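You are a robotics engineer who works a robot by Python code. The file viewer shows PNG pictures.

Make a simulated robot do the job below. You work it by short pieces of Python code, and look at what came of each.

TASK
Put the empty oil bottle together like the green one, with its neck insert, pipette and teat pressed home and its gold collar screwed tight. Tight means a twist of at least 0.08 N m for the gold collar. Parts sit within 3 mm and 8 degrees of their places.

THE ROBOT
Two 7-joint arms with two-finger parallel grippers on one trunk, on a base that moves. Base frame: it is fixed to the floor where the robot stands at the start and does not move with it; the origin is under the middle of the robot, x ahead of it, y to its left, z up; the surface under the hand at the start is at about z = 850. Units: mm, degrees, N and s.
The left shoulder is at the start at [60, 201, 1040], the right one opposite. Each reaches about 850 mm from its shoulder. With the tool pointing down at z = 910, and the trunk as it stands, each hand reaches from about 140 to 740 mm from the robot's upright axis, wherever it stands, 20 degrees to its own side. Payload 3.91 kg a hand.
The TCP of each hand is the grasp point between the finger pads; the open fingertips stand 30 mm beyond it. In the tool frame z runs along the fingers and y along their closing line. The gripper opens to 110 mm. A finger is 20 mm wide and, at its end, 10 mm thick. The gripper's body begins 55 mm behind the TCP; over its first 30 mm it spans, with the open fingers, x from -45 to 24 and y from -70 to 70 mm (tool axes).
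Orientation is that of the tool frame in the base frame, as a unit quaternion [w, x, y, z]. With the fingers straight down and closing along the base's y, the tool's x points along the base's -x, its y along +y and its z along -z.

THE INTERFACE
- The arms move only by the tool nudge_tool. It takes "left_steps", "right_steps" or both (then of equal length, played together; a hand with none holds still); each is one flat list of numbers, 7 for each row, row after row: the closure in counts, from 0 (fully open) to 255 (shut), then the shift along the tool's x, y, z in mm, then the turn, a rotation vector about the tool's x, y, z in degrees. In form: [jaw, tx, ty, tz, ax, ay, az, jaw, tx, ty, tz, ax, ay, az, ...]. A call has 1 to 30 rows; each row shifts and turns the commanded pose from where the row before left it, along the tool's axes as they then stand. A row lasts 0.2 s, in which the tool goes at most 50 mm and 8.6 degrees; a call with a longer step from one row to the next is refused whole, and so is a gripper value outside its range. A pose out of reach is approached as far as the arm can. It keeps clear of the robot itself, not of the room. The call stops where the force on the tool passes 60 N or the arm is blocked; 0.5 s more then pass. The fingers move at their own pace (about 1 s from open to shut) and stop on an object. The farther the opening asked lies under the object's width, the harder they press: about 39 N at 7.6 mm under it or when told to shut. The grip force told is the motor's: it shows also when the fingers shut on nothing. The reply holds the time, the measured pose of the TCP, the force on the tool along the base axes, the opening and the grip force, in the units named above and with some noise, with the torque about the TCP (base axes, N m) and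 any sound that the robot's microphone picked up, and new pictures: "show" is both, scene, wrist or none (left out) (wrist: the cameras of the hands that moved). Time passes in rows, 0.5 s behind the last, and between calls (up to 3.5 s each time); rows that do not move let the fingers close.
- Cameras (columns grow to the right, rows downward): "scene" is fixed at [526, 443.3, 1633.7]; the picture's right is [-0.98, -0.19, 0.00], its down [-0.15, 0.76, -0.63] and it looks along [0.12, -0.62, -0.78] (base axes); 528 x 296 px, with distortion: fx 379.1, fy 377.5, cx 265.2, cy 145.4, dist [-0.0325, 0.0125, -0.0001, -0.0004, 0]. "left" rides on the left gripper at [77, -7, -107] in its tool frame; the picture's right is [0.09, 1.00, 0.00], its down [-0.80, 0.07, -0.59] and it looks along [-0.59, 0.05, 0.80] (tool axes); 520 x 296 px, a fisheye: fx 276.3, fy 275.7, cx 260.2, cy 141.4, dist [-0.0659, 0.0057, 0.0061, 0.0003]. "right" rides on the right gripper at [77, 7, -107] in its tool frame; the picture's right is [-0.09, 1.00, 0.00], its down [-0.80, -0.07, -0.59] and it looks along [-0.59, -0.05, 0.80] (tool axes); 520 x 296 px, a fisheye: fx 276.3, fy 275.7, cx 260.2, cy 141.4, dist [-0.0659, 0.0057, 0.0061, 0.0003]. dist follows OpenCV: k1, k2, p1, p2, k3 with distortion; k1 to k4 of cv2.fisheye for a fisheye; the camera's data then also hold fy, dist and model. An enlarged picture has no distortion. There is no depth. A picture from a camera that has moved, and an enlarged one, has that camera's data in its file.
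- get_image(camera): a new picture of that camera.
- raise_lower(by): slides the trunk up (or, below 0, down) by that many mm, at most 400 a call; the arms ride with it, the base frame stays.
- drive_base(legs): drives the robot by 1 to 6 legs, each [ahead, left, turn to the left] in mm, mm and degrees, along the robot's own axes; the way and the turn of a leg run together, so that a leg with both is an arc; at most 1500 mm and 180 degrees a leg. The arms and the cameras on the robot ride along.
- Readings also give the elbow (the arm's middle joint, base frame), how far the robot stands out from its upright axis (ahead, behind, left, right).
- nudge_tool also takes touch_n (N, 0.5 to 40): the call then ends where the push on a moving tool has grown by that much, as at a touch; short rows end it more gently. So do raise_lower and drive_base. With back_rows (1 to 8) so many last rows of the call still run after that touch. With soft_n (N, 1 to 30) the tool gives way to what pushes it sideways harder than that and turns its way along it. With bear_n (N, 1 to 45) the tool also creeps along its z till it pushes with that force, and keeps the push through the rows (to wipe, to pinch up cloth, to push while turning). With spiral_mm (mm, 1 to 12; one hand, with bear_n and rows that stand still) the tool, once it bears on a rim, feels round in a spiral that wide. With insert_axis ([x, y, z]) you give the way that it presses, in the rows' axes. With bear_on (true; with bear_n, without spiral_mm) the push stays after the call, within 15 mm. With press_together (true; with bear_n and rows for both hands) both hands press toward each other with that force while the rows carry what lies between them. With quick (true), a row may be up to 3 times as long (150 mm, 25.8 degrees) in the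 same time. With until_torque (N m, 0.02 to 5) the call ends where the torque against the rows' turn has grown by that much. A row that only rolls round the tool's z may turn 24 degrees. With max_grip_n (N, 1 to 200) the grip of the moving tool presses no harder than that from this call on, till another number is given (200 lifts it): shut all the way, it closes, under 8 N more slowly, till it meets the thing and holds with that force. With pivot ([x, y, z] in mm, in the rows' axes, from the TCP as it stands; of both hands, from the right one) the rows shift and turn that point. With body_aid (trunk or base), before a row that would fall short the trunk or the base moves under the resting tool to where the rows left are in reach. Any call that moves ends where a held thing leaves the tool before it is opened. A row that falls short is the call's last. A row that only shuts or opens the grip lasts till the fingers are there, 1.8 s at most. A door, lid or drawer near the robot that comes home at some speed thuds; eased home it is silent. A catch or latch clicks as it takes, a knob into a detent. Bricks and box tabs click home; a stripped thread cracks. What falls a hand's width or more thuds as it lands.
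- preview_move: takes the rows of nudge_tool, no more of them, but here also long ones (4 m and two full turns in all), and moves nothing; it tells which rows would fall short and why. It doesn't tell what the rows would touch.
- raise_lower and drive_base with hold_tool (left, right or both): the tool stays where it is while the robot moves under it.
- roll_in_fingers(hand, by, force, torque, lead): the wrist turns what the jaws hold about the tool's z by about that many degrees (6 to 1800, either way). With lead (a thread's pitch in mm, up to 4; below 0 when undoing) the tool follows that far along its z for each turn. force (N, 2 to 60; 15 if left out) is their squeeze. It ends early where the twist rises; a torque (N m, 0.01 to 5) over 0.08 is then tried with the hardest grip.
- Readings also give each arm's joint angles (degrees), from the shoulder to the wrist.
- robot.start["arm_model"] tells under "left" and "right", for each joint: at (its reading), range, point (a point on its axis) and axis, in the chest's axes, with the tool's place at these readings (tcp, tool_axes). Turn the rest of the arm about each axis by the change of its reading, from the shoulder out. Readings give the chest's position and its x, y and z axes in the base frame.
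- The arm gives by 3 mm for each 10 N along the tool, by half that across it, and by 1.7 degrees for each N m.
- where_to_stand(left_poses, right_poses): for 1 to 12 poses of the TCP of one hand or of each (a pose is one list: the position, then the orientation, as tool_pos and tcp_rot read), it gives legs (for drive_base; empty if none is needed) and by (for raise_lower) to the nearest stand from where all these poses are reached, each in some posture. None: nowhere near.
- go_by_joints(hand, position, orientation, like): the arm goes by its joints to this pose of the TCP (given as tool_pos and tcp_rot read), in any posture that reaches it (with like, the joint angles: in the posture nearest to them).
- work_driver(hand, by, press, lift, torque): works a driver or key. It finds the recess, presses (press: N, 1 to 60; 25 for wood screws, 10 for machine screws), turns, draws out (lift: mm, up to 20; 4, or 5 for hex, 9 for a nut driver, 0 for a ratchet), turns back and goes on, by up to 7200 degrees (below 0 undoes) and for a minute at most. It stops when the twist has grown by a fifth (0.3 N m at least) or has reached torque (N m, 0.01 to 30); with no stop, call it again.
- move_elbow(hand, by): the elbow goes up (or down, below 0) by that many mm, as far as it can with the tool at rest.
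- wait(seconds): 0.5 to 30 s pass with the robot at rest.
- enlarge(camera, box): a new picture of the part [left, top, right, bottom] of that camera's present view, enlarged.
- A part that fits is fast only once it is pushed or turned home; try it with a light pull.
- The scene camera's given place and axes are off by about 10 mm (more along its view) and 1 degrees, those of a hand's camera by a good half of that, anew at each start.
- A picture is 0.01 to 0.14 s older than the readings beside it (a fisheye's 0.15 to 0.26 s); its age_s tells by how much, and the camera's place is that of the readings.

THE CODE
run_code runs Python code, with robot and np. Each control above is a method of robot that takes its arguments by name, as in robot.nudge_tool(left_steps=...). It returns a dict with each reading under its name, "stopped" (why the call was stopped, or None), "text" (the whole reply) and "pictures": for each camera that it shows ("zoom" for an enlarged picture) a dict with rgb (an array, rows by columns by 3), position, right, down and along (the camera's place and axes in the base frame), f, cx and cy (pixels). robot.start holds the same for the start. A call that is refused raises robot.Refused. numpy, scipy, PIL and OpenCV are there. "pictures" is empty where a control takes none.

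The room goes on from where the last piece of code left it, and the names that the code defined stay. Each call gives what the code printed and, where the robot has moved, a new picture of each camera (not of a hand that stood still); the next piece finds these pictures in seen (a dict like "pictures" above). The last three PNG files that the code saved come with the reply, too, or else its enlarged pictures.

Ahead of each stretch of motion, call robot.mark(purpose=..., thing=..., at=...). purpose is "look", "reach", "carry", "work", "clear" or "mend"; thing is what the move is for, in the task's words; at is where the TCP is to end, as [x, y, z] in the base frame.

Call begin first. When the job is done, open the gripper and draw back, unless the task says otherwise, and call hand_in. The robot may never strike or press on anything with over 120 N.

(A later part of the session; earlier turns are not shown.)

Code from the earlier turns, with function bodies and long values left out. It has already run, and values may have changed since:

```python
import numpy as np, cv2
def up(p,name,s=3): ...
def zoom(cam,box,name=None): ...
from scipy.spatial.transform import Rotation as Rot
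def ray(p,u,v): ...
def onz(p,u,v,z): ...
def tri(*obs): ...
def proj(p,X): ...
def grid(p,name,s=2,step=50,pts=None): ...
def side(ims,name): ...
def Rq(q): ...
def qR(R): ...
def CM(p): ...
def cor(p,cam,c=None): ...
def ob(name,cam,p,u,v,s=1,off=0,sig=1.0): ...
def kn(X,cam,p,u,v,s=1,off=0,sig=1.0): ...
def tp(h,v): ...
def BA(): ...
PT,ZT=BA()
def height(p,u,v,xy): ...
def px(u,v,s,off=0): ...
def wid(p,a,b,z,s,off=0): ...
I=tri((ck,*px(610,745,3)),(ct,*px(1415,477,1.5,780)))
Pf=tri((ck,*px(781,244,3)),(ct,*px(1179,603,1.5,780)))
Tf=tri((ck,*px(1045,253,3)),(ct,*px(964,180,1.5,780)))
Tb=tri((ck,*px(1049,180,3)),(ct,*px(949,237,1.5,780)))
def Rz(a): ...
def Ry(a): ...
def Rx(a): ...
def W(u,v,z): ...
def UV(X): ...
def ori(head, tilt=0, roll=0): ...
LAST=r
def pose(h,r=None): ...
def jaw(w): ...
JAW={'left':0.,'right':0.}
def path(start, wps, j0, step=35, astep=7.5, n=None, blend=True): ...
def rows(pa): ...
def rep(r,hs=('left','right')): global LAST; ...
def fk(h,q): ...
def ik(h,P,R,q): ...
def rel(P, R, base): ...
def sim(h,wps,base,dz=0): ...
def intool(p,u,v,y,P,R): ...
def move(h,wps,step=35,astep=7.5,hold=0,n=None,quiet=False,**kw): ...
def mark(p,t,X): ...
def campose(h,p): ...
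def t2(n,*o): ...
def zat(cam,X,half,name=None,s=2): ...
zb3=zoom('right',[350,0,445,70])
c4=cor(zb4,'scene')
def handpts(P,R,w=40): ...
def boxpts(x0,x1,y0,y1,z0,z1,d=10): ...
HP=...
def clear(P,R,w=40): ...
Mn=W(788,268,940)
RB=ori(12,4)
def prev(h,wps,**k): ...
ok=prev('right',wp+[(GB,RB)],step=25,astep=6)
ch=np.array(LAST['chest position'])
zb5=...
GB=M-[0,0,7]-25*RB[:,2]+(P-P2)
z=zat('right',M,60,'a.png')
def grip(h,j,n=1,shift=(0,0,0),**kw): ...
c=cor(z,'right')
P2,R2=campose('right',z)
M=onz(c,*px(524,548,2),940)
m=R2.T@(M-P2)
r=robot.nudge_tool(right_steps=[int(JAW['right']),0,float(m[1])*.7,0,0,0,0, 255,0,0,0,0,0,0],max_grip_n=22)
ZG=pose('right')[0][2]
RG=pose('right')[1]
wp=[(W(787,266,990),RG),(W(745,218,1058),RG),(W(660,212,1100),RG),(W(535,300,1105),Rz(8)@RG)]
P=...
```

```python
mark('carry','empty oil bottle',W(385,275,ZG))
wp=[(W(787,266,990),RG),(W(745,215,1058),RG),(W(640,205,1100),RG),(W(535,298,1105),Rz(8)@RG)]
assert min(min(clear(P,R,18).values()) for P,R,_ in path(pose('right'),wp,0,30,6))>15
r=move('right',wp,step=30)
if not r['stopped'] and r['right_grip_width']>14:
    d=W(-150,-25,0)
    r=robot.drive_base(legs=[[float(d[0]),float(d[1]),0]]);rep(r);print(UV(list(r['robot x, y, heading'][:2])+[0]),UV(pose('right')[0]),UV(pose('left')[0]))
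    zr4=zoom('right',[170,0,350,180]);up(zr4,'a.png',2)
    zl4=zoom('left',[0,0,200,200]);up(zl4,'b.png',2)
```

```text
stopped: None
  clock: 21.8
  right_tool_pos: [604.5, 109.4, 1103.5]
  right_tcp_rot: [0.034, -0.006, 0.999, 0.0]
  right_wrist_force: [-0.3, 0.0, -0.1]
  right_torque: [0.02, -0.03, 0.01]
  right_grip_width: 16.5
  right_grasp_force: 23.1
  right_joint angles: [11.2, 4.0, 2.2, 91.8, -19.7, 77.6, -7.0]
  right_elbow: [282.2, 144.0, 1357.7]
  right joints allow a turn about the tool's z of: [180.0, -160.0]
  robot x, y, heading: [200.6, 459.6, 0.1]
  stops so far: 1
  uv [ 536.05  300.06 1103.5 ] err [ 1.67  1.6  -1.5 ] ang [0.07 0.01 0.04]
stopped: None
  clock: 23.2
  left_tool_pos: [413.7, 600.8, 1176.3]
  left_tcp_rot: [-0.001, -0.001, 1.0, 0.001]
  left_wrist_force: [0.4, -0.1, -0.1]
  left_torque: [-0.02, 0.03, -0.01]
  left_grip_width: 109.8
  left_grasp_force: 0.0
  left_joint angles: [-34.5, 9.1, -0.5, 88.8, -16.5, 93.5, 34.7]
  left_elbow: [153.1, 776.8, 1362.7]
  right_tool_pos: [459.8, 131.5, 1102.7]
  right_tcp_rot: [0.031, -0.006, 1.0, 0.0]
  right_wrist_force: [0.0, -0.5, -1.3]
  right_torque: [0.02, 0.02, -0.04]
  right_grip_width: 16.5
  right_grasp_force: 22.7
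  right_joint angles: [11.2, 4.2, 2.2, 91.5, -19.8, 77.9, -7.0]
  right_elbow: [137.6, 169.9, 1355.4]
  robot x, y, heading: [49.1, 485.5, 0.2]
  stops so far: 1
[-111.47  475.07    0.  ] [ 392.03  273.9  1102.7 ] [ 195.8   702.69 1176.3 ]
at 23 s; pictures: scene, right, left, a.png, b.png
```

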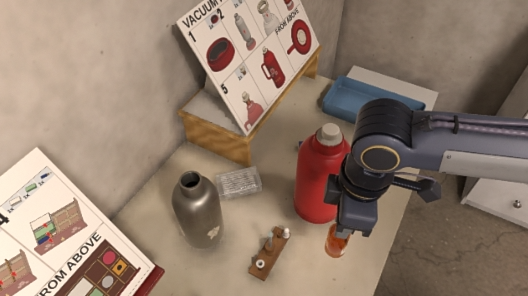

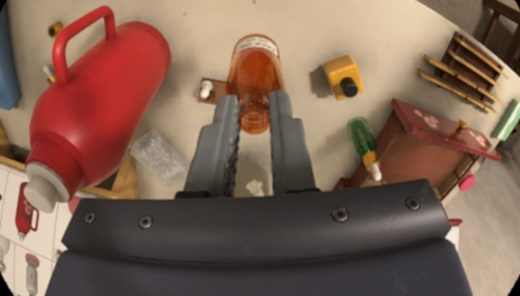

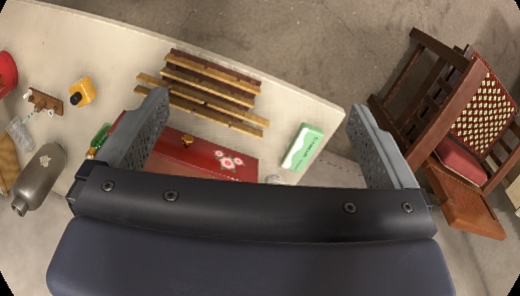

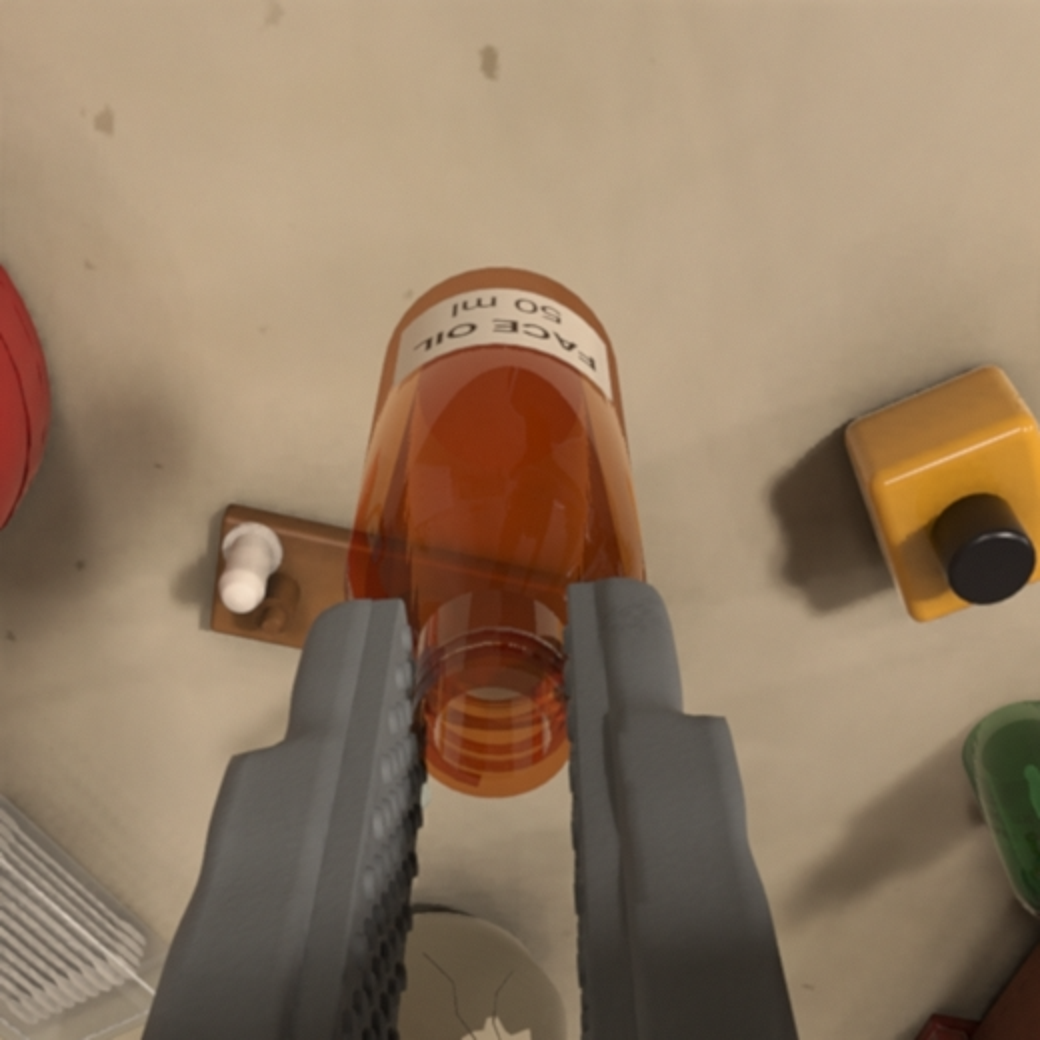

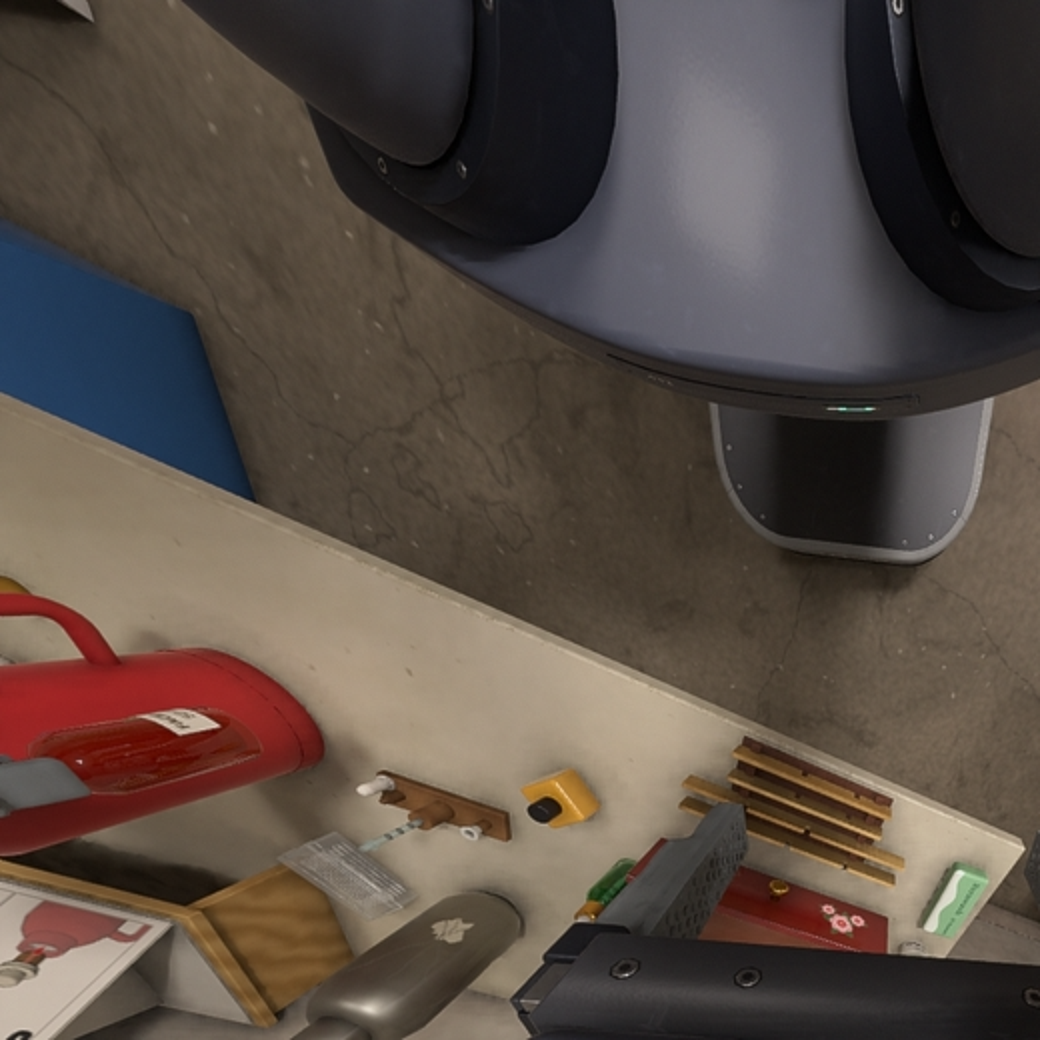

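```python
c=cor(zr4,'right')
for n,u,v in [('T1',488,62),('T2',104,121),('T6',80,565),('T8',408,294),('T9',90,265)]: print(n,onz(c,*px(u,v,2),ZT)-PT[n])
print('teat',onz(c,*px(243,588,2),882.3)-Tb[0])
BW=W(390,272,0)
RL=ori(-58,80,180)
GL=np.r_[BW[:2],892]-14*RL[:,2]
def simnow(h,wps,**k):
    q=LAST[h+'_joint angles'];ch=np.array(LAST['chest position']);Q=np.array(LAST['chest axes']).T
    for P,R,_ in path(pose(h),wps,0,**k):
        q,e,pts=ik(h,Q.T@(P-ch),Q.T@R,q);cl=clear(P,R,70)
        print(np.round(q),round(e,3),'el',np.round(UV(Q@pts[3]+ch)),'wr',np.round(UV(Q@pts[5]+ch)),'tcp',np.round(UV(P)),min(cl.items(),key=lambda x:x[1]))
wpl=[(W(300,480,1040),ori(-75,-55,0)@Rz(180)),(GL-65*RL[:,2],RL)]
wpl=[(W(290,490,1040),ori(-75,55,180),jaw(85)),(GL-65*RL[:,2],RL,jaw(66))]
simnow('left',wpl+[(GL,RL)]);prev('left',wpl+[(GL,RL)]);print(clear(GL,RL,60))
```

```text
T1 [ 2.37 -0.49 -0.  ]
T2 [ 2.54  0.59 -0.  ]
T6 [0.35 2.06 0.  ]
T8 [1.6  0.25 0.  ]
T9 [2.11 1.5  0.  ]
teat [ 0.82  1.63 -0.  ]
[-34.   9.  -1.  89. -17.  93.  34.] 0.0 el [-104.  785. 1363.] wr [ 196.  702. 1381.] tcp [ 196.  703. 1176.] ('table', 295)
[-34.  11.  -1.  88. -12.  92.  40.] 0.0 el [ -92.  781. 1364.] wr [ 210.  701. 1371.] tcp [ 203.  687. 1166.] ('table', 283)
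[-34.  13.  -2.  88.  -8.  91.  45.] 0.0 el [ -80.  779. 1363.] wr [ 222.  700. 1359.] tcp [ 209.  672. 1157.] ('table', 270)
[-33.  15.  -2.  88.  -4.  88.  50.] 0.0 el [ -70.  776. 1362.] wr [ 232.  700. 1346.] tcp [ 216.  656. 1147.] ('table', 259)
[-33.  17.  -3.  89.   1.  86.  55.] 0.0 el [ -61.  774. 1361.] wr [ 241.  699. 1332.] tcp [ 223.  641. 1137.] ('table', 247)
[-32.  18.  -3.  90.   5.  83.  59.] 0.0 el [ -52.  773. 1360.] wr [ 248.  699. 1317.] tcp [ 230.  625. 1127.] ('table', 237)
[-32.  20.  -3.  91.   9.  79.  63.] 0.0 el [ -44.  771. 1359.] wr [ 253.  698. 1301.] tcp [ 237.  610. 1117.] ('table', 226)
[-31.  21.  -3.  93.  14.  75.  66.] 0.0 el [ -37.  770. 1357.] wr [ 257.  696. 1285.] tcp [ 244.  595. 1107.] ('table', 217)
[-31.  22.  -3.  95.  18.  71.  70.] 0.0 el [ -30.  769. 1356.] wr [ 260.  693. 1267.] tcp [ 251.  579. 1097.] ('table', 208)
[-30.  23.  -3.  97.  23.  66.  72.] 0.0 el [ -23.  768. 1354.] wr [ 260.  690. 1249.] tcp [ 257.  564. 1087.] ('table', 199)
[-30.  25.  -3.  99.  28.  61.  74.] 0.0 el [ -16.  767. 1352.] wr [ 260.  685. 1230.] tcp [ 264.  548. 1077.] ('table', 191)
[-29.  26.  -2. 101.  34.  56.  76.] 0.0 el [  -8.  765. 1350.] wr [ 258.  678. 1211.] tcp [ 271.  533. 1067.] ('table', 183)
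[-29.  27.  -1. 103.  40.  50.  76.] 0.0 el [   0.  764. 1347.] wr [ 254.  670. 1192.] tcp [ 278.  517. 1058.] ('table', 176)
[-28.  29.   1. 106.  47.  44.  76.] 0.0 el [  11.  764. 1343.] wr [ 250.  660. 1172.] tcp [ 285.  502. 1047.] ('perf', 167)
[-26.  32.   4. 108.  55.  37.  72.] 0.0 el [  26.  764. 1336.] wr [ 247.  647. 1148.] tcp [ 293.  483. 1033.] ('perf', 146)
[-22.  37.  11. 109.  67.  30.  60.] 0.001 el [  54.  769. 1319.] wr [ 245.  628. 1117.] tcp [ 301.  460. 1014.] ('perf', 120)
[-17.  44.  20. 110.  84.  23.  41.] 0.0 el [  88.  781. 1290.] wr [ 244.  607. 1083.] tcp [311. 436. 992.] ('perf', 94)
[-13.  52.  26. 109. 108.  20.  14.] 0.0 el [ 123.  786. 1255.] wr [ 243.  585. 1048.] tcp [320. 412. 971.] ('perf', 71)
[-18.  58.  22. 108. 125.  27.  -2.] 0.0 el [ 147.  758. 1237.] wr [ 242.  562. 1014.] tcp [330. 388. 950.] ('perf', 54)
[-22.  64.  19. 105. 134.  36.  -9.] 0.001 el [ 168.  726. 1215.] wr [242. 537. 979.] tcp [339. 364. 928.] ('perf', 44)
[-25.  71.  18. 101. 140.  42. -14.] 0.0 el [ 185.  698. 1188.] wr [243. 510. 947.] tcp [350. 339. 910.] ('table', 24)
[-28.  75.  19.  94. 141.  41. -13.] 0.0 el [ 192.  676. 1172.] wr [258. 483. 936.] tcp [365. 312. 900.] ('table', 14)
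[-30.  79.  19.  87. 141.  38. -12.] 0.0 el [ 197.  655. 1156.] wr [276. 455. 930.] tcp [383. 284. 894.] ('table', 8)
every row is in reach
{'steel': 192, 'flask': 111, 'pip': 79, 'perf': 19, 'green': 135, 'wall': 448, 'table': 8, 'card': 303}
at 23 s; pictures: scene
```

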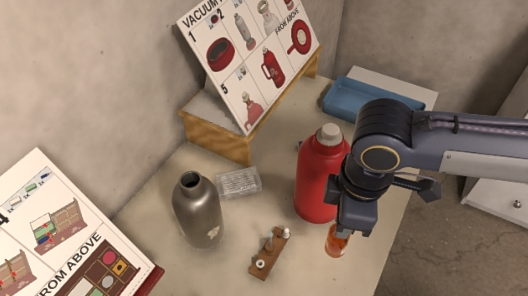

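```python
from scipy.spatial import cKDTree
def hh(PL,RL_,PR,RR): return round(float(cKDTree((RL_@HP.T).T+PL).query((RR@HP.T).T+PR)[0].min()))
RL=ori(-55,78,180); GL=np.r_[BW[:2],895]-14*RL[:,2]
RS=Rz(8)@RG; GS=np.r_[BW[:2],0]-22*RS[:,2]; GS[2]=ZG
print(clear(GL,RL,60),hh(GL,RL,GS,RS),[hh(GL,RL,np.r_[BW[:2],962],ori(a)) for a in range(0,360,20)])
wpl=[(W(285,485,1040),ori(-75,55,180),jaw(85)),(GL-60*RL[:,2],RL,jaw(66))]
def move2(wl,wr,step=35,astep=7.5,**kw):
    n=max(len(path(pose('left'),wl,JAW['left'],step,astep)),len(path(pose('right'),wr,JAW['right'],step,astep)))-1
    pl=path(pose('left'),wl,JAW['left'],step,astep,n);pr=path(pose('right'),wr,JAW['right'],step,astep,n)
    r=robot.nudge_tool(left_steps=rows(pl),right_steps=rows(pr),**kw);JAW['left']=pl[-1][2];JAW['right']=pr[-1][2];rep(r)
    for h,w in(('left',wl),('right',wr)): P,R=pose(h);print(h,'uv',UV(P),'err',P-w[-1][0],np.degrees(Rot.from_matrix(R@w[-1][1].T).as_rotvec()))
    return r
mark('carry','empty oil bottle',GS)
r=move2(wpl,[(GS+[0,0,8],RS)])
```

```text
{'steel': 192, 'flask': 109, 'pip': 80, 'perf': 24, 'green': 141, 'wall': 448, 'table': 14, 'card': 303} 19 [25, 20, 23, 20, 27, 42, 46, 43, 43, 23, 20, 23, 21, 28, 51, 46, 45, 47]
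stopped: None
  clock: 28.5
  left_tool_pos: [434.2, 202.5, 914.4]
  left_tcp_rot: [0.378, 0.621, -0.467, 0.503]
  left_wrist_force: [0.0, 0.4, 0.9]
  left_torque: [0.0, -0.01, 0.0]
  left_grip_width: 66.2
  left_grasp_force: 0.1
  left_joint angles: [-34.5, 68.2, 10.3, 103.1, 148.5, 46.2, -10.5]
  left_elbow: [372.8, 564.1, 1216.6]
  right_tool_pos: [454.4, 132.8, 969.7]
  right_tcp_rot: [0.036, -0.007, 0.999, 0.001]
  right_wrist_force: [0.2, -0.1, 0.3]
  right_torque: [0.02, 0.02, -0.02]
  right_grip_width: 16.5
  right_grasp_force: 23.2
  right_joint angles: [15.6, 11.4, -1.7, 107.8, -22.0, 52.6, -6.2]
  right_elbow: [178.4, 156.0, 1344.1]
  left joints allow a turn about the tool's z of: [200.0, -230.0]
  right joints allow a turn about the tool's z of: [240.0, -170.0]
  robot x, y, heading: [49.0, 485.5, 0.2]
  stops so far: 1
left uv [344.73 332.71 914.4 ] err [-3.09  2.56  4.01] [ 0.01 -0.02  0.11]
right uv [386.5  273.37 969.7 ] err [-1.36  2.41  2.3 ] [ 0.18 -0.21  0.16]
at 28 s; pictures: scene, right, left
```

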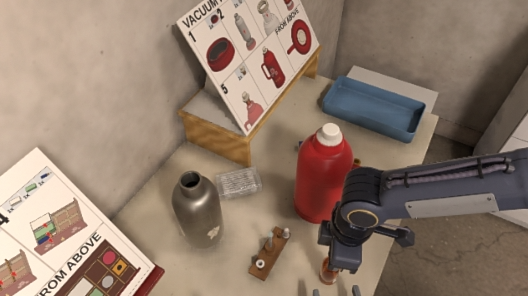

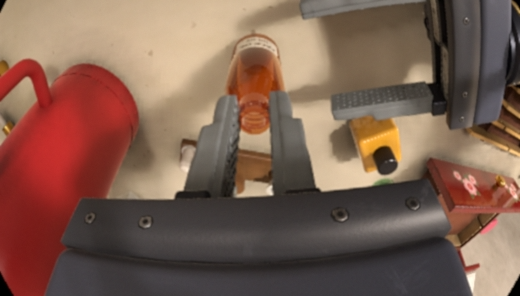

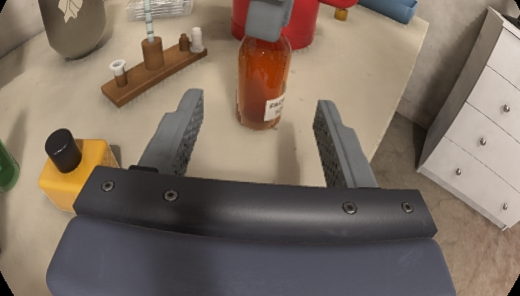

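```python
P,R=pose('right')
r=move('right',[(P-[0,0,13],R)],step=2,touch_n=2.0)
zl5=zoom('left',[190,0,340,150]);up(zl5,'a.png',2)
zl6=zoom('left',[95,0,215,115]);up(zl6,'b.png',2)
zr5=zoom('right',[120,0,450,150]);up(zr5,'c.png',3)
for h,p in(('left',zl5),('right',zr5)):
    P,R=pose(h);P2,R2=campose(h,p);print(h,P2-P)
```

```text
stopped: stopped in row 7 (right hand): the force on the tool changed by as much as was asked; the commanded pose now lies on the row's line, as far along as the tool got
  clock: 30.3
  right_tool_pos: [455.1, 131.4, 958.9]
  right_tcp_rot: [0.036, -0.007, 0.999, 0.001]
  right_wrist_force: [0.2, 1.2, -0.3]
  right_torque: [-0.02, -0.01, -0.02]
  right_grip_width: 16.5
  right_grasp_force: 23.0
  right_joint angles: [16.0, 12.6, -2.1, 108.2, -22.3, 50.9, -6.3]
  right_elbow: [182.7, 157.2, 1343.0]
  right joints allow a turn about the tool's z of: [240.0, -170.0]
  robot x, y, heading: [49.0, 485.5, 0.2]
  stops so far: 1
  stopped in row 7 (right hand): the force on the tool changed by as much as was asked; the commanded pose now lies on the row's line, as far along as the tool got
  uv [387.62 272.27 958.9 ] err [ 0.7 -1.4  2.2] ang [0. 0. 0.]
left [1.61 0.01 1.68]
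right [-0.62 -0.07 -0.85]
at 30 s; pictures: scene, right, a.png, b.png, c.png
```

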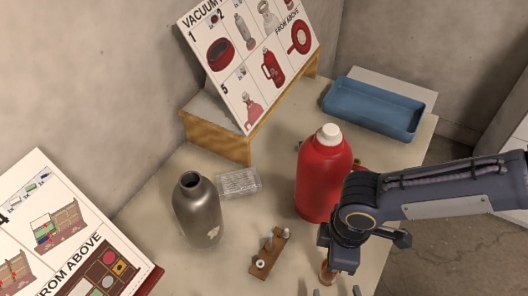

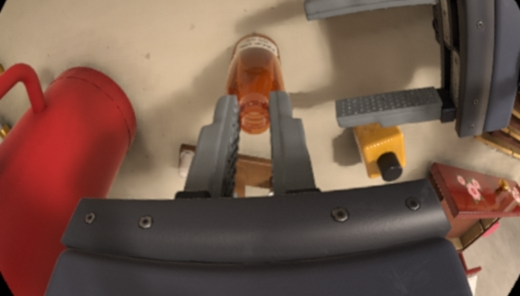

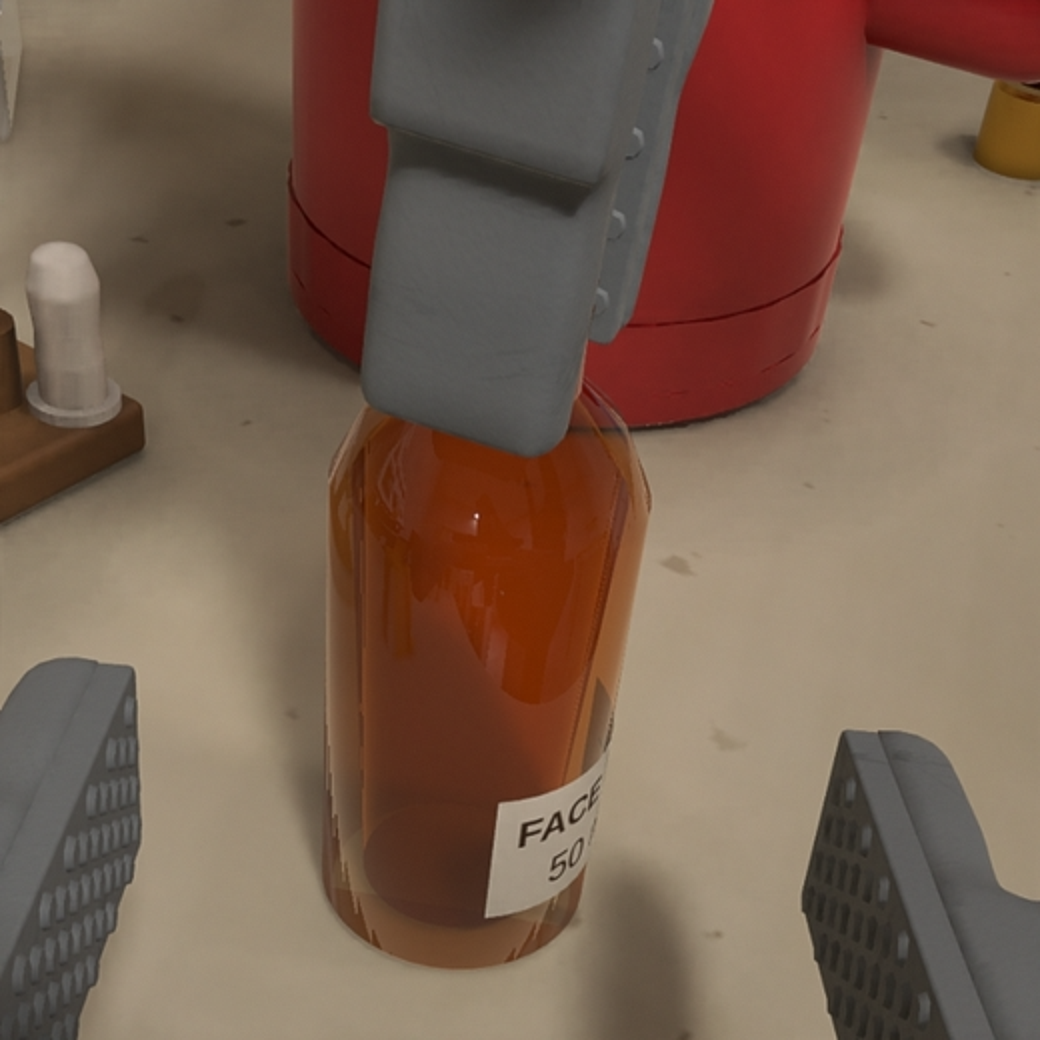

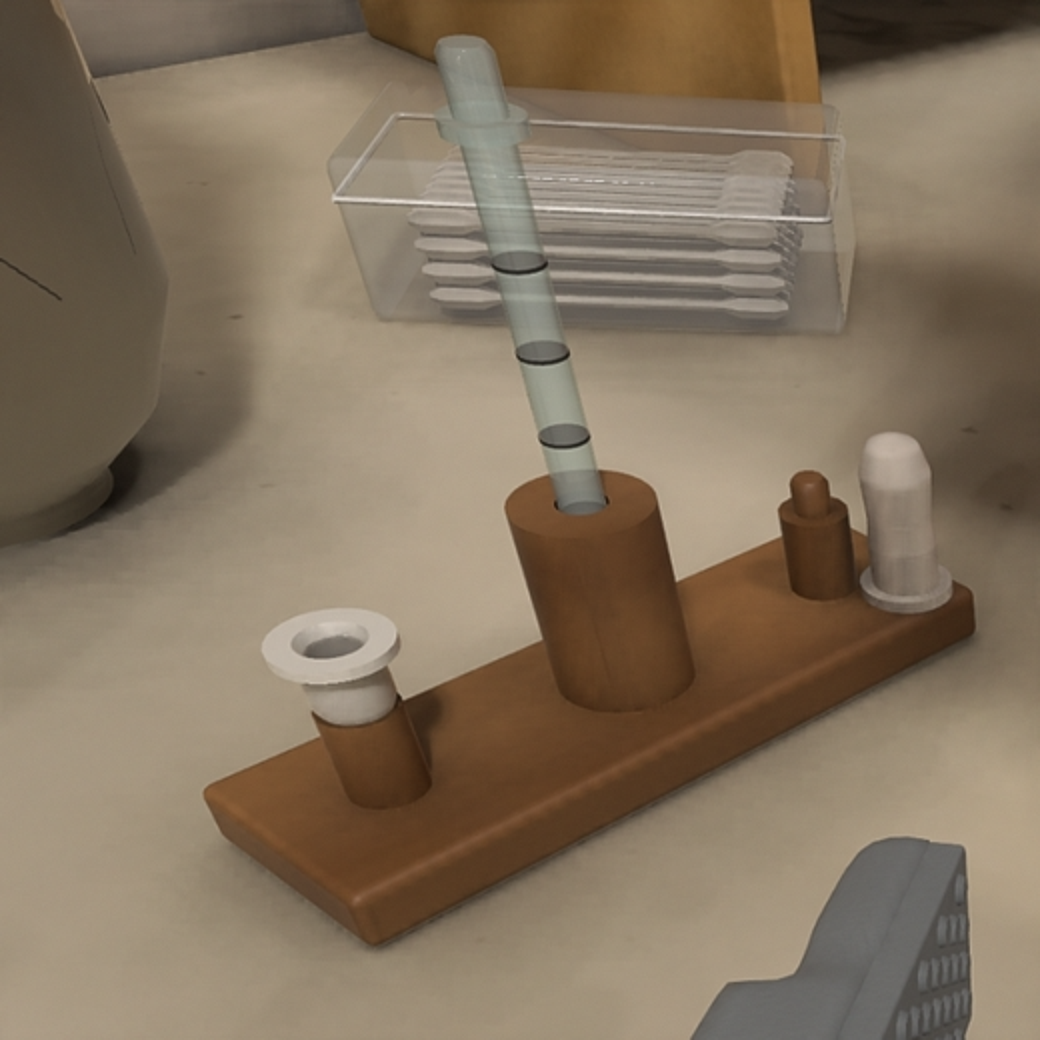

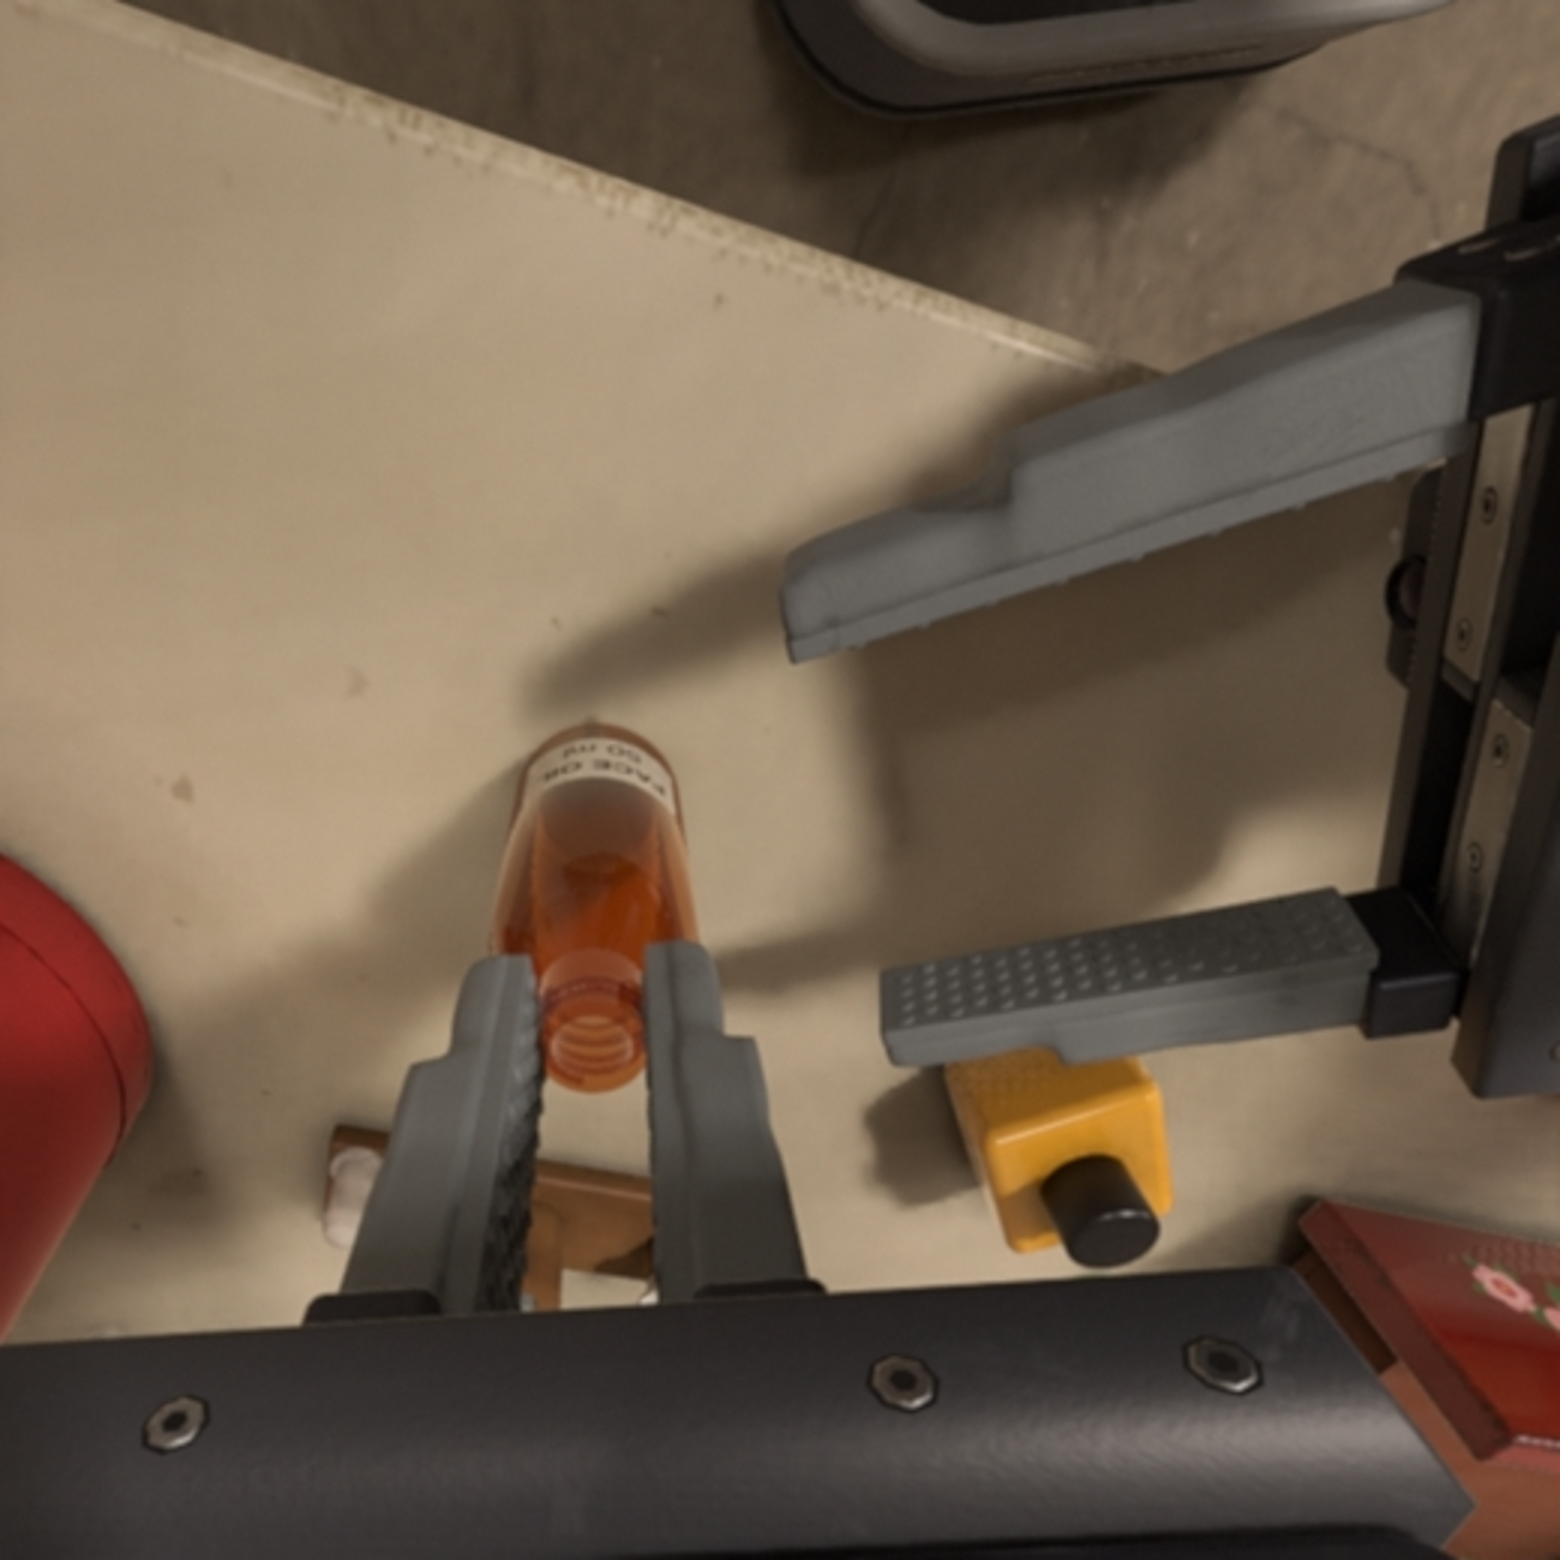

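```python
c=cor(zl5,'left')
for n,u,v in [('T2',679,566),('T3',728,739),('T6',177,318),('T8',292,714),('T4',928,323)]: print('L',n,onz(c,*px(u,v,2),ZT)-PT[n])
b=onz(c,*px(454,868,2),ZT);print('base L',b,wid(c,(324,862),(584,876),ZT,2))
cr=cor(zr5,'right')
for n,u,v in [('T2',182,790),('T3',357,683),('T5',660,612),('T6',136,1226),('T9',180,921)]: print('R',n,onz(cr,*px(u,v,3),ZT)-PT[n])
print('mouth R',onz(cr,*px(595,1047,3),939),'base R',onz(cr,*px(600,808,3),ZT))
PL2,RL2=campose('left',zl5)
print('left tips seen by right',[onz(cr,*px(u,v,3),(PL2+RL2@np.array(t))[2])-(PL2+RL2@np.array(t)) for u,v,t in[(786,638,[10,33.1,30]),(884,1032,[10,-33.1,30])]])
c6=cor(zl6,'left')
print('insert',onz(c6,*px(331,640,2),885.8)-I[0],'pipfl',height(c6,*px(483,124,2),Pf[0])-Pf[0],'teat',onz(c6,*px(906,582,2),863.4)-Tf[0])
ax=height(c,*px(482,600,2),b);print('axis',ax,'in left tool',RL2.T@(ax-PL2))
P,R=pose('left')
GL=np.r_[(b[:2]+ax[:2])/2,895]-14*R[:,2]
print('delta',GL-PL2,clear(GL,R,60))
```

```text
L T2 [ 2.33 -0.43 -0.  ]
L T3 [ 2.4  -0.97 -0.02]
L T6 [ 2.9  -0.82  0.  ]
L T8 [ 2.51 -0.12  0.  ]
L T4 [ 61.63 -72.58   0.01]
base L [458.76 127.69 851.12] 37.47544172141269
R T2 [ 0.66  1.99 -0.  ]
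R T3 [ 0.8   1.64 -0.02]
R T5 [ 0.81  0.74 -0.02]
R T6 [ 19.76 -24.54   0.  ]
R T9 [-0.23  2.86  0.  ]
mouth R [457.5  131.58 939.  ] base R [456.86 132.29 851.12]
left tips seen by right [array([-5.77, -1.47,  0.  ]), array([-3.25, -0.23,  0.  ])]
insert [ 2.17 -0.17 -0.02] pipfl [ 1.58  1.37 -0.35] teat [2.24 0.29 0.02]
axis [458.6  127.65 897.1 ] in left tool [-2.14 -0.74 80.42]
delta [ 18.91 -61.7  -17.97] {'steel': 190, 'flask': 106, 'pip': 77, 'perf': 23, 'green': 141, 'wall': 446, 'table': 14, 'card': 301}
at 30 s; pictures: none, as the robot has not moved
```

```python
mark('reach','empty oil bottle',GL)
r=move('left',[(P+GL-PL2,ori(-55,78,180),jaw(52))],step=16)
zl7=zoom('left',[150,0,370,190]);up(zl7,'a.png',2)
c=cor(zl7,'left');PL2,RL2=campose('left',zl7);print(PL2-GL,RL2[:,1]*57.3,RL2.T@(ax-PL2))
```

```text
stopped: None
  clock: 31.7
  left_tool_pos: [451.8, 140.8, 897.1]
  left_tcp_rot: [0.38, 0.619, -0.47, 0.501]
  left_wrist_force: [-0.4, 0.0, 0.0]
  left_torque: [-0.01, 0.0, -0.01]
  left_grip_width: 52.0
  left_grasp_force: 0.1
  left_joint angles: [-37.7, 76.4, 11.6, 88.3, 147.8, 39.7, -7.9]
  left_elbow: [370.8, 530.6, 1184.8]
  left joints allow a turn about the tool's z of: [170.0, -230.0]
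  robot x, y, heading: [49.0, 485.5, 0.2]
  stops so far: 1
  uv [381.44 280.09 897.1 ] err [-1.41  0.    0.87] ang [ 0.06 -0.01 -0.41]
[-0.9   1.   -0.23] [-55.18 -15.45   0.  ] [ 2.55 -0.69 14.69]
at 32 s; pictures: scene, left, a.png
```

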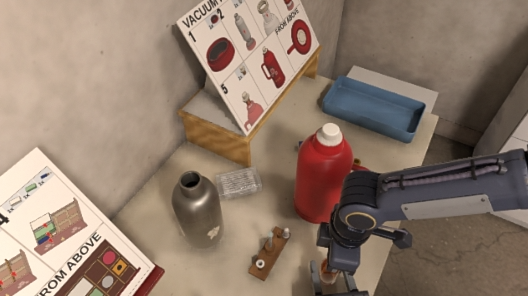

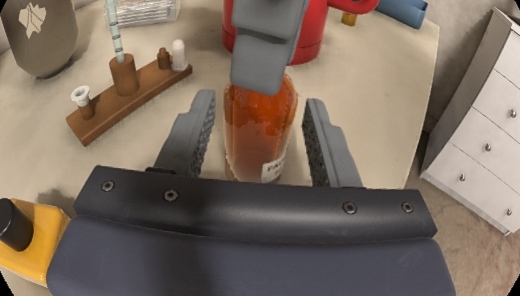

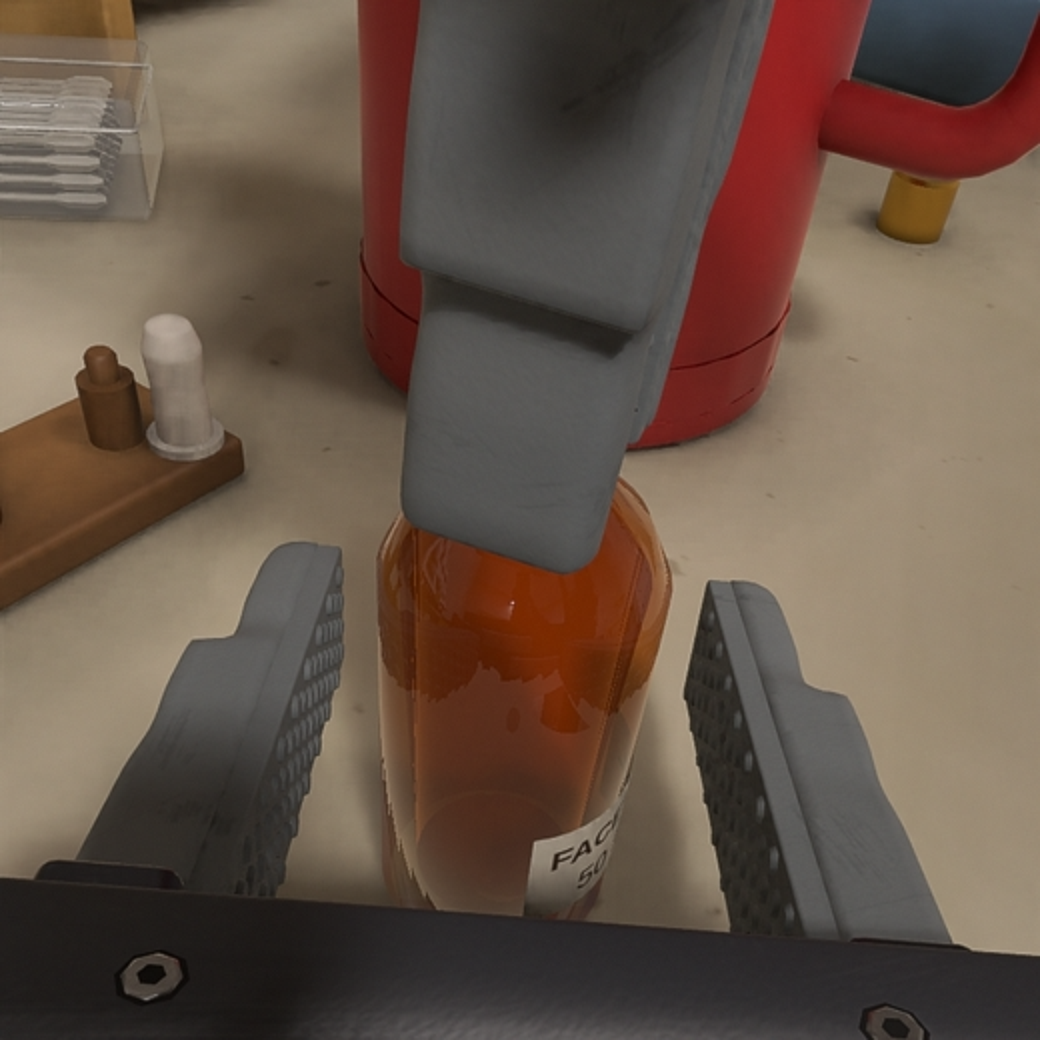

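```python
j=int(jaw(30)); jl=int(round(JAW['left']))
r=robot.nudge_tool(left_steps=[jl,0,0,0,0,0,0]+[255,0,0,0,0,0,0]*5,right_steps=[j,0,0,0,0,0,0]*6,max_grip_n=36);JAW['left']=255;JAW['right']=j;rep(r)
if not r['stopped'] and 33<r['left_grip_width']<39 and r['right_grip_width']>26:
    RI=ori(35); GI=I[0]+[0.5,1.5,30-3]
    print(clear(GI,RI,30),hh(*pose('left'),GI,RI))
    mark('reach','neck insert',GI)
    P,R=pose('right')
    r=move('right',[(P+[0,0,32],R),(GI+[-25,0,75],RI),(GI+[0,0,50],RI),(GI+[0,0,16],RI)],step=26)
    zi=zat('right',I[0],50,'a.png');zil=zat('left',I[0]+[0,0,8],40,'b.png')
    zm=zat('left',[458.7,127.7,935],55,'c.png')
```

```text
stopped: None
  clock: 33.9
  left_tool_pos: [451.4, 140.9, 896.9]
  left_tcp_rot: [0.38, 0.621, -0.47, 0.5]
  left_wrist_force: [-0.4, -0.5, 0.1]
  left_mean force: [0.12, 0.24, 0.02]
  left_torque: [-0.02, 0.01, 0.03]
  left_grip_width: 35.6
  left_grasp_force: 39.5
  left_joint angles: [-37.8, 76.3, 11.6, 88.4, 148.0, 39.6, -7.9]
  left_elbow: [370.8, 530.6, 1184.8]
  right_tool_pos: [455.2, 131.2, 958.9]
  right_tcp_rot: [0.036, -0.007, 0.999, 0.001]
  right_wrist_force: [-0.2, -0.3, 0.2]
  right_mean force: [-0.08, 0.17, -0.1]
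  right_torque: [0.0, 0.03, 0.0]
  right_grip_width: 30.6
  right_grasp_force: 0.1
  right_joint angles: [15.9, 12.6, -2.1, 108.1, -22.3, 51.0, -6.3]
  right_elbow: [182.7, 157.2, 1343.0]
  left joints allow a turn about the tool's z of: [170.0, -230.0]
  right joints allow a turn about the tool's z of: [240.0, -170.0]
  robot x, y, heading: [49.0, 485.5, 0.2]
  stops so far: 1
{'steel': 48, 'flask': 96, 'pip': 10, 'perf': 62, 'green': 67, 'wall': 301, 'table': 32, 'card': 199} 60
stopped: None
  clock: 36.2
  right_tool_pos: [596.2, 139.0, 932.8]
  right_tcp_rot: [-0.002, -0.137, 0.991, 0.0]
  right_wrist_force: [0.2, -0.2, -0.4]
  right_torque: [0.01, 0.01, -0.01]
  right_grip_width: 30.6
  right_grasp_force: 0.0
  right_joint angles: [13.2, 37.7, 1.2, 75.6, -22.8, 64.2, -18.2]
  right_elbow: [315.9, 151.1, 1275.6]
  right joints allow a turn about the tool's z of: [240.0, -170.0]
  robot x, y, heading: [49.0, 485.5, 0.2]
  stops so far: 1
  uv [518.58 325.35 932.8 ] err [-0.21 -1.12  3.98] ang [-0.03  0.23 -0.28]
at 36 s; pictures: scene, right, left, a.png, b.png, c.png
```

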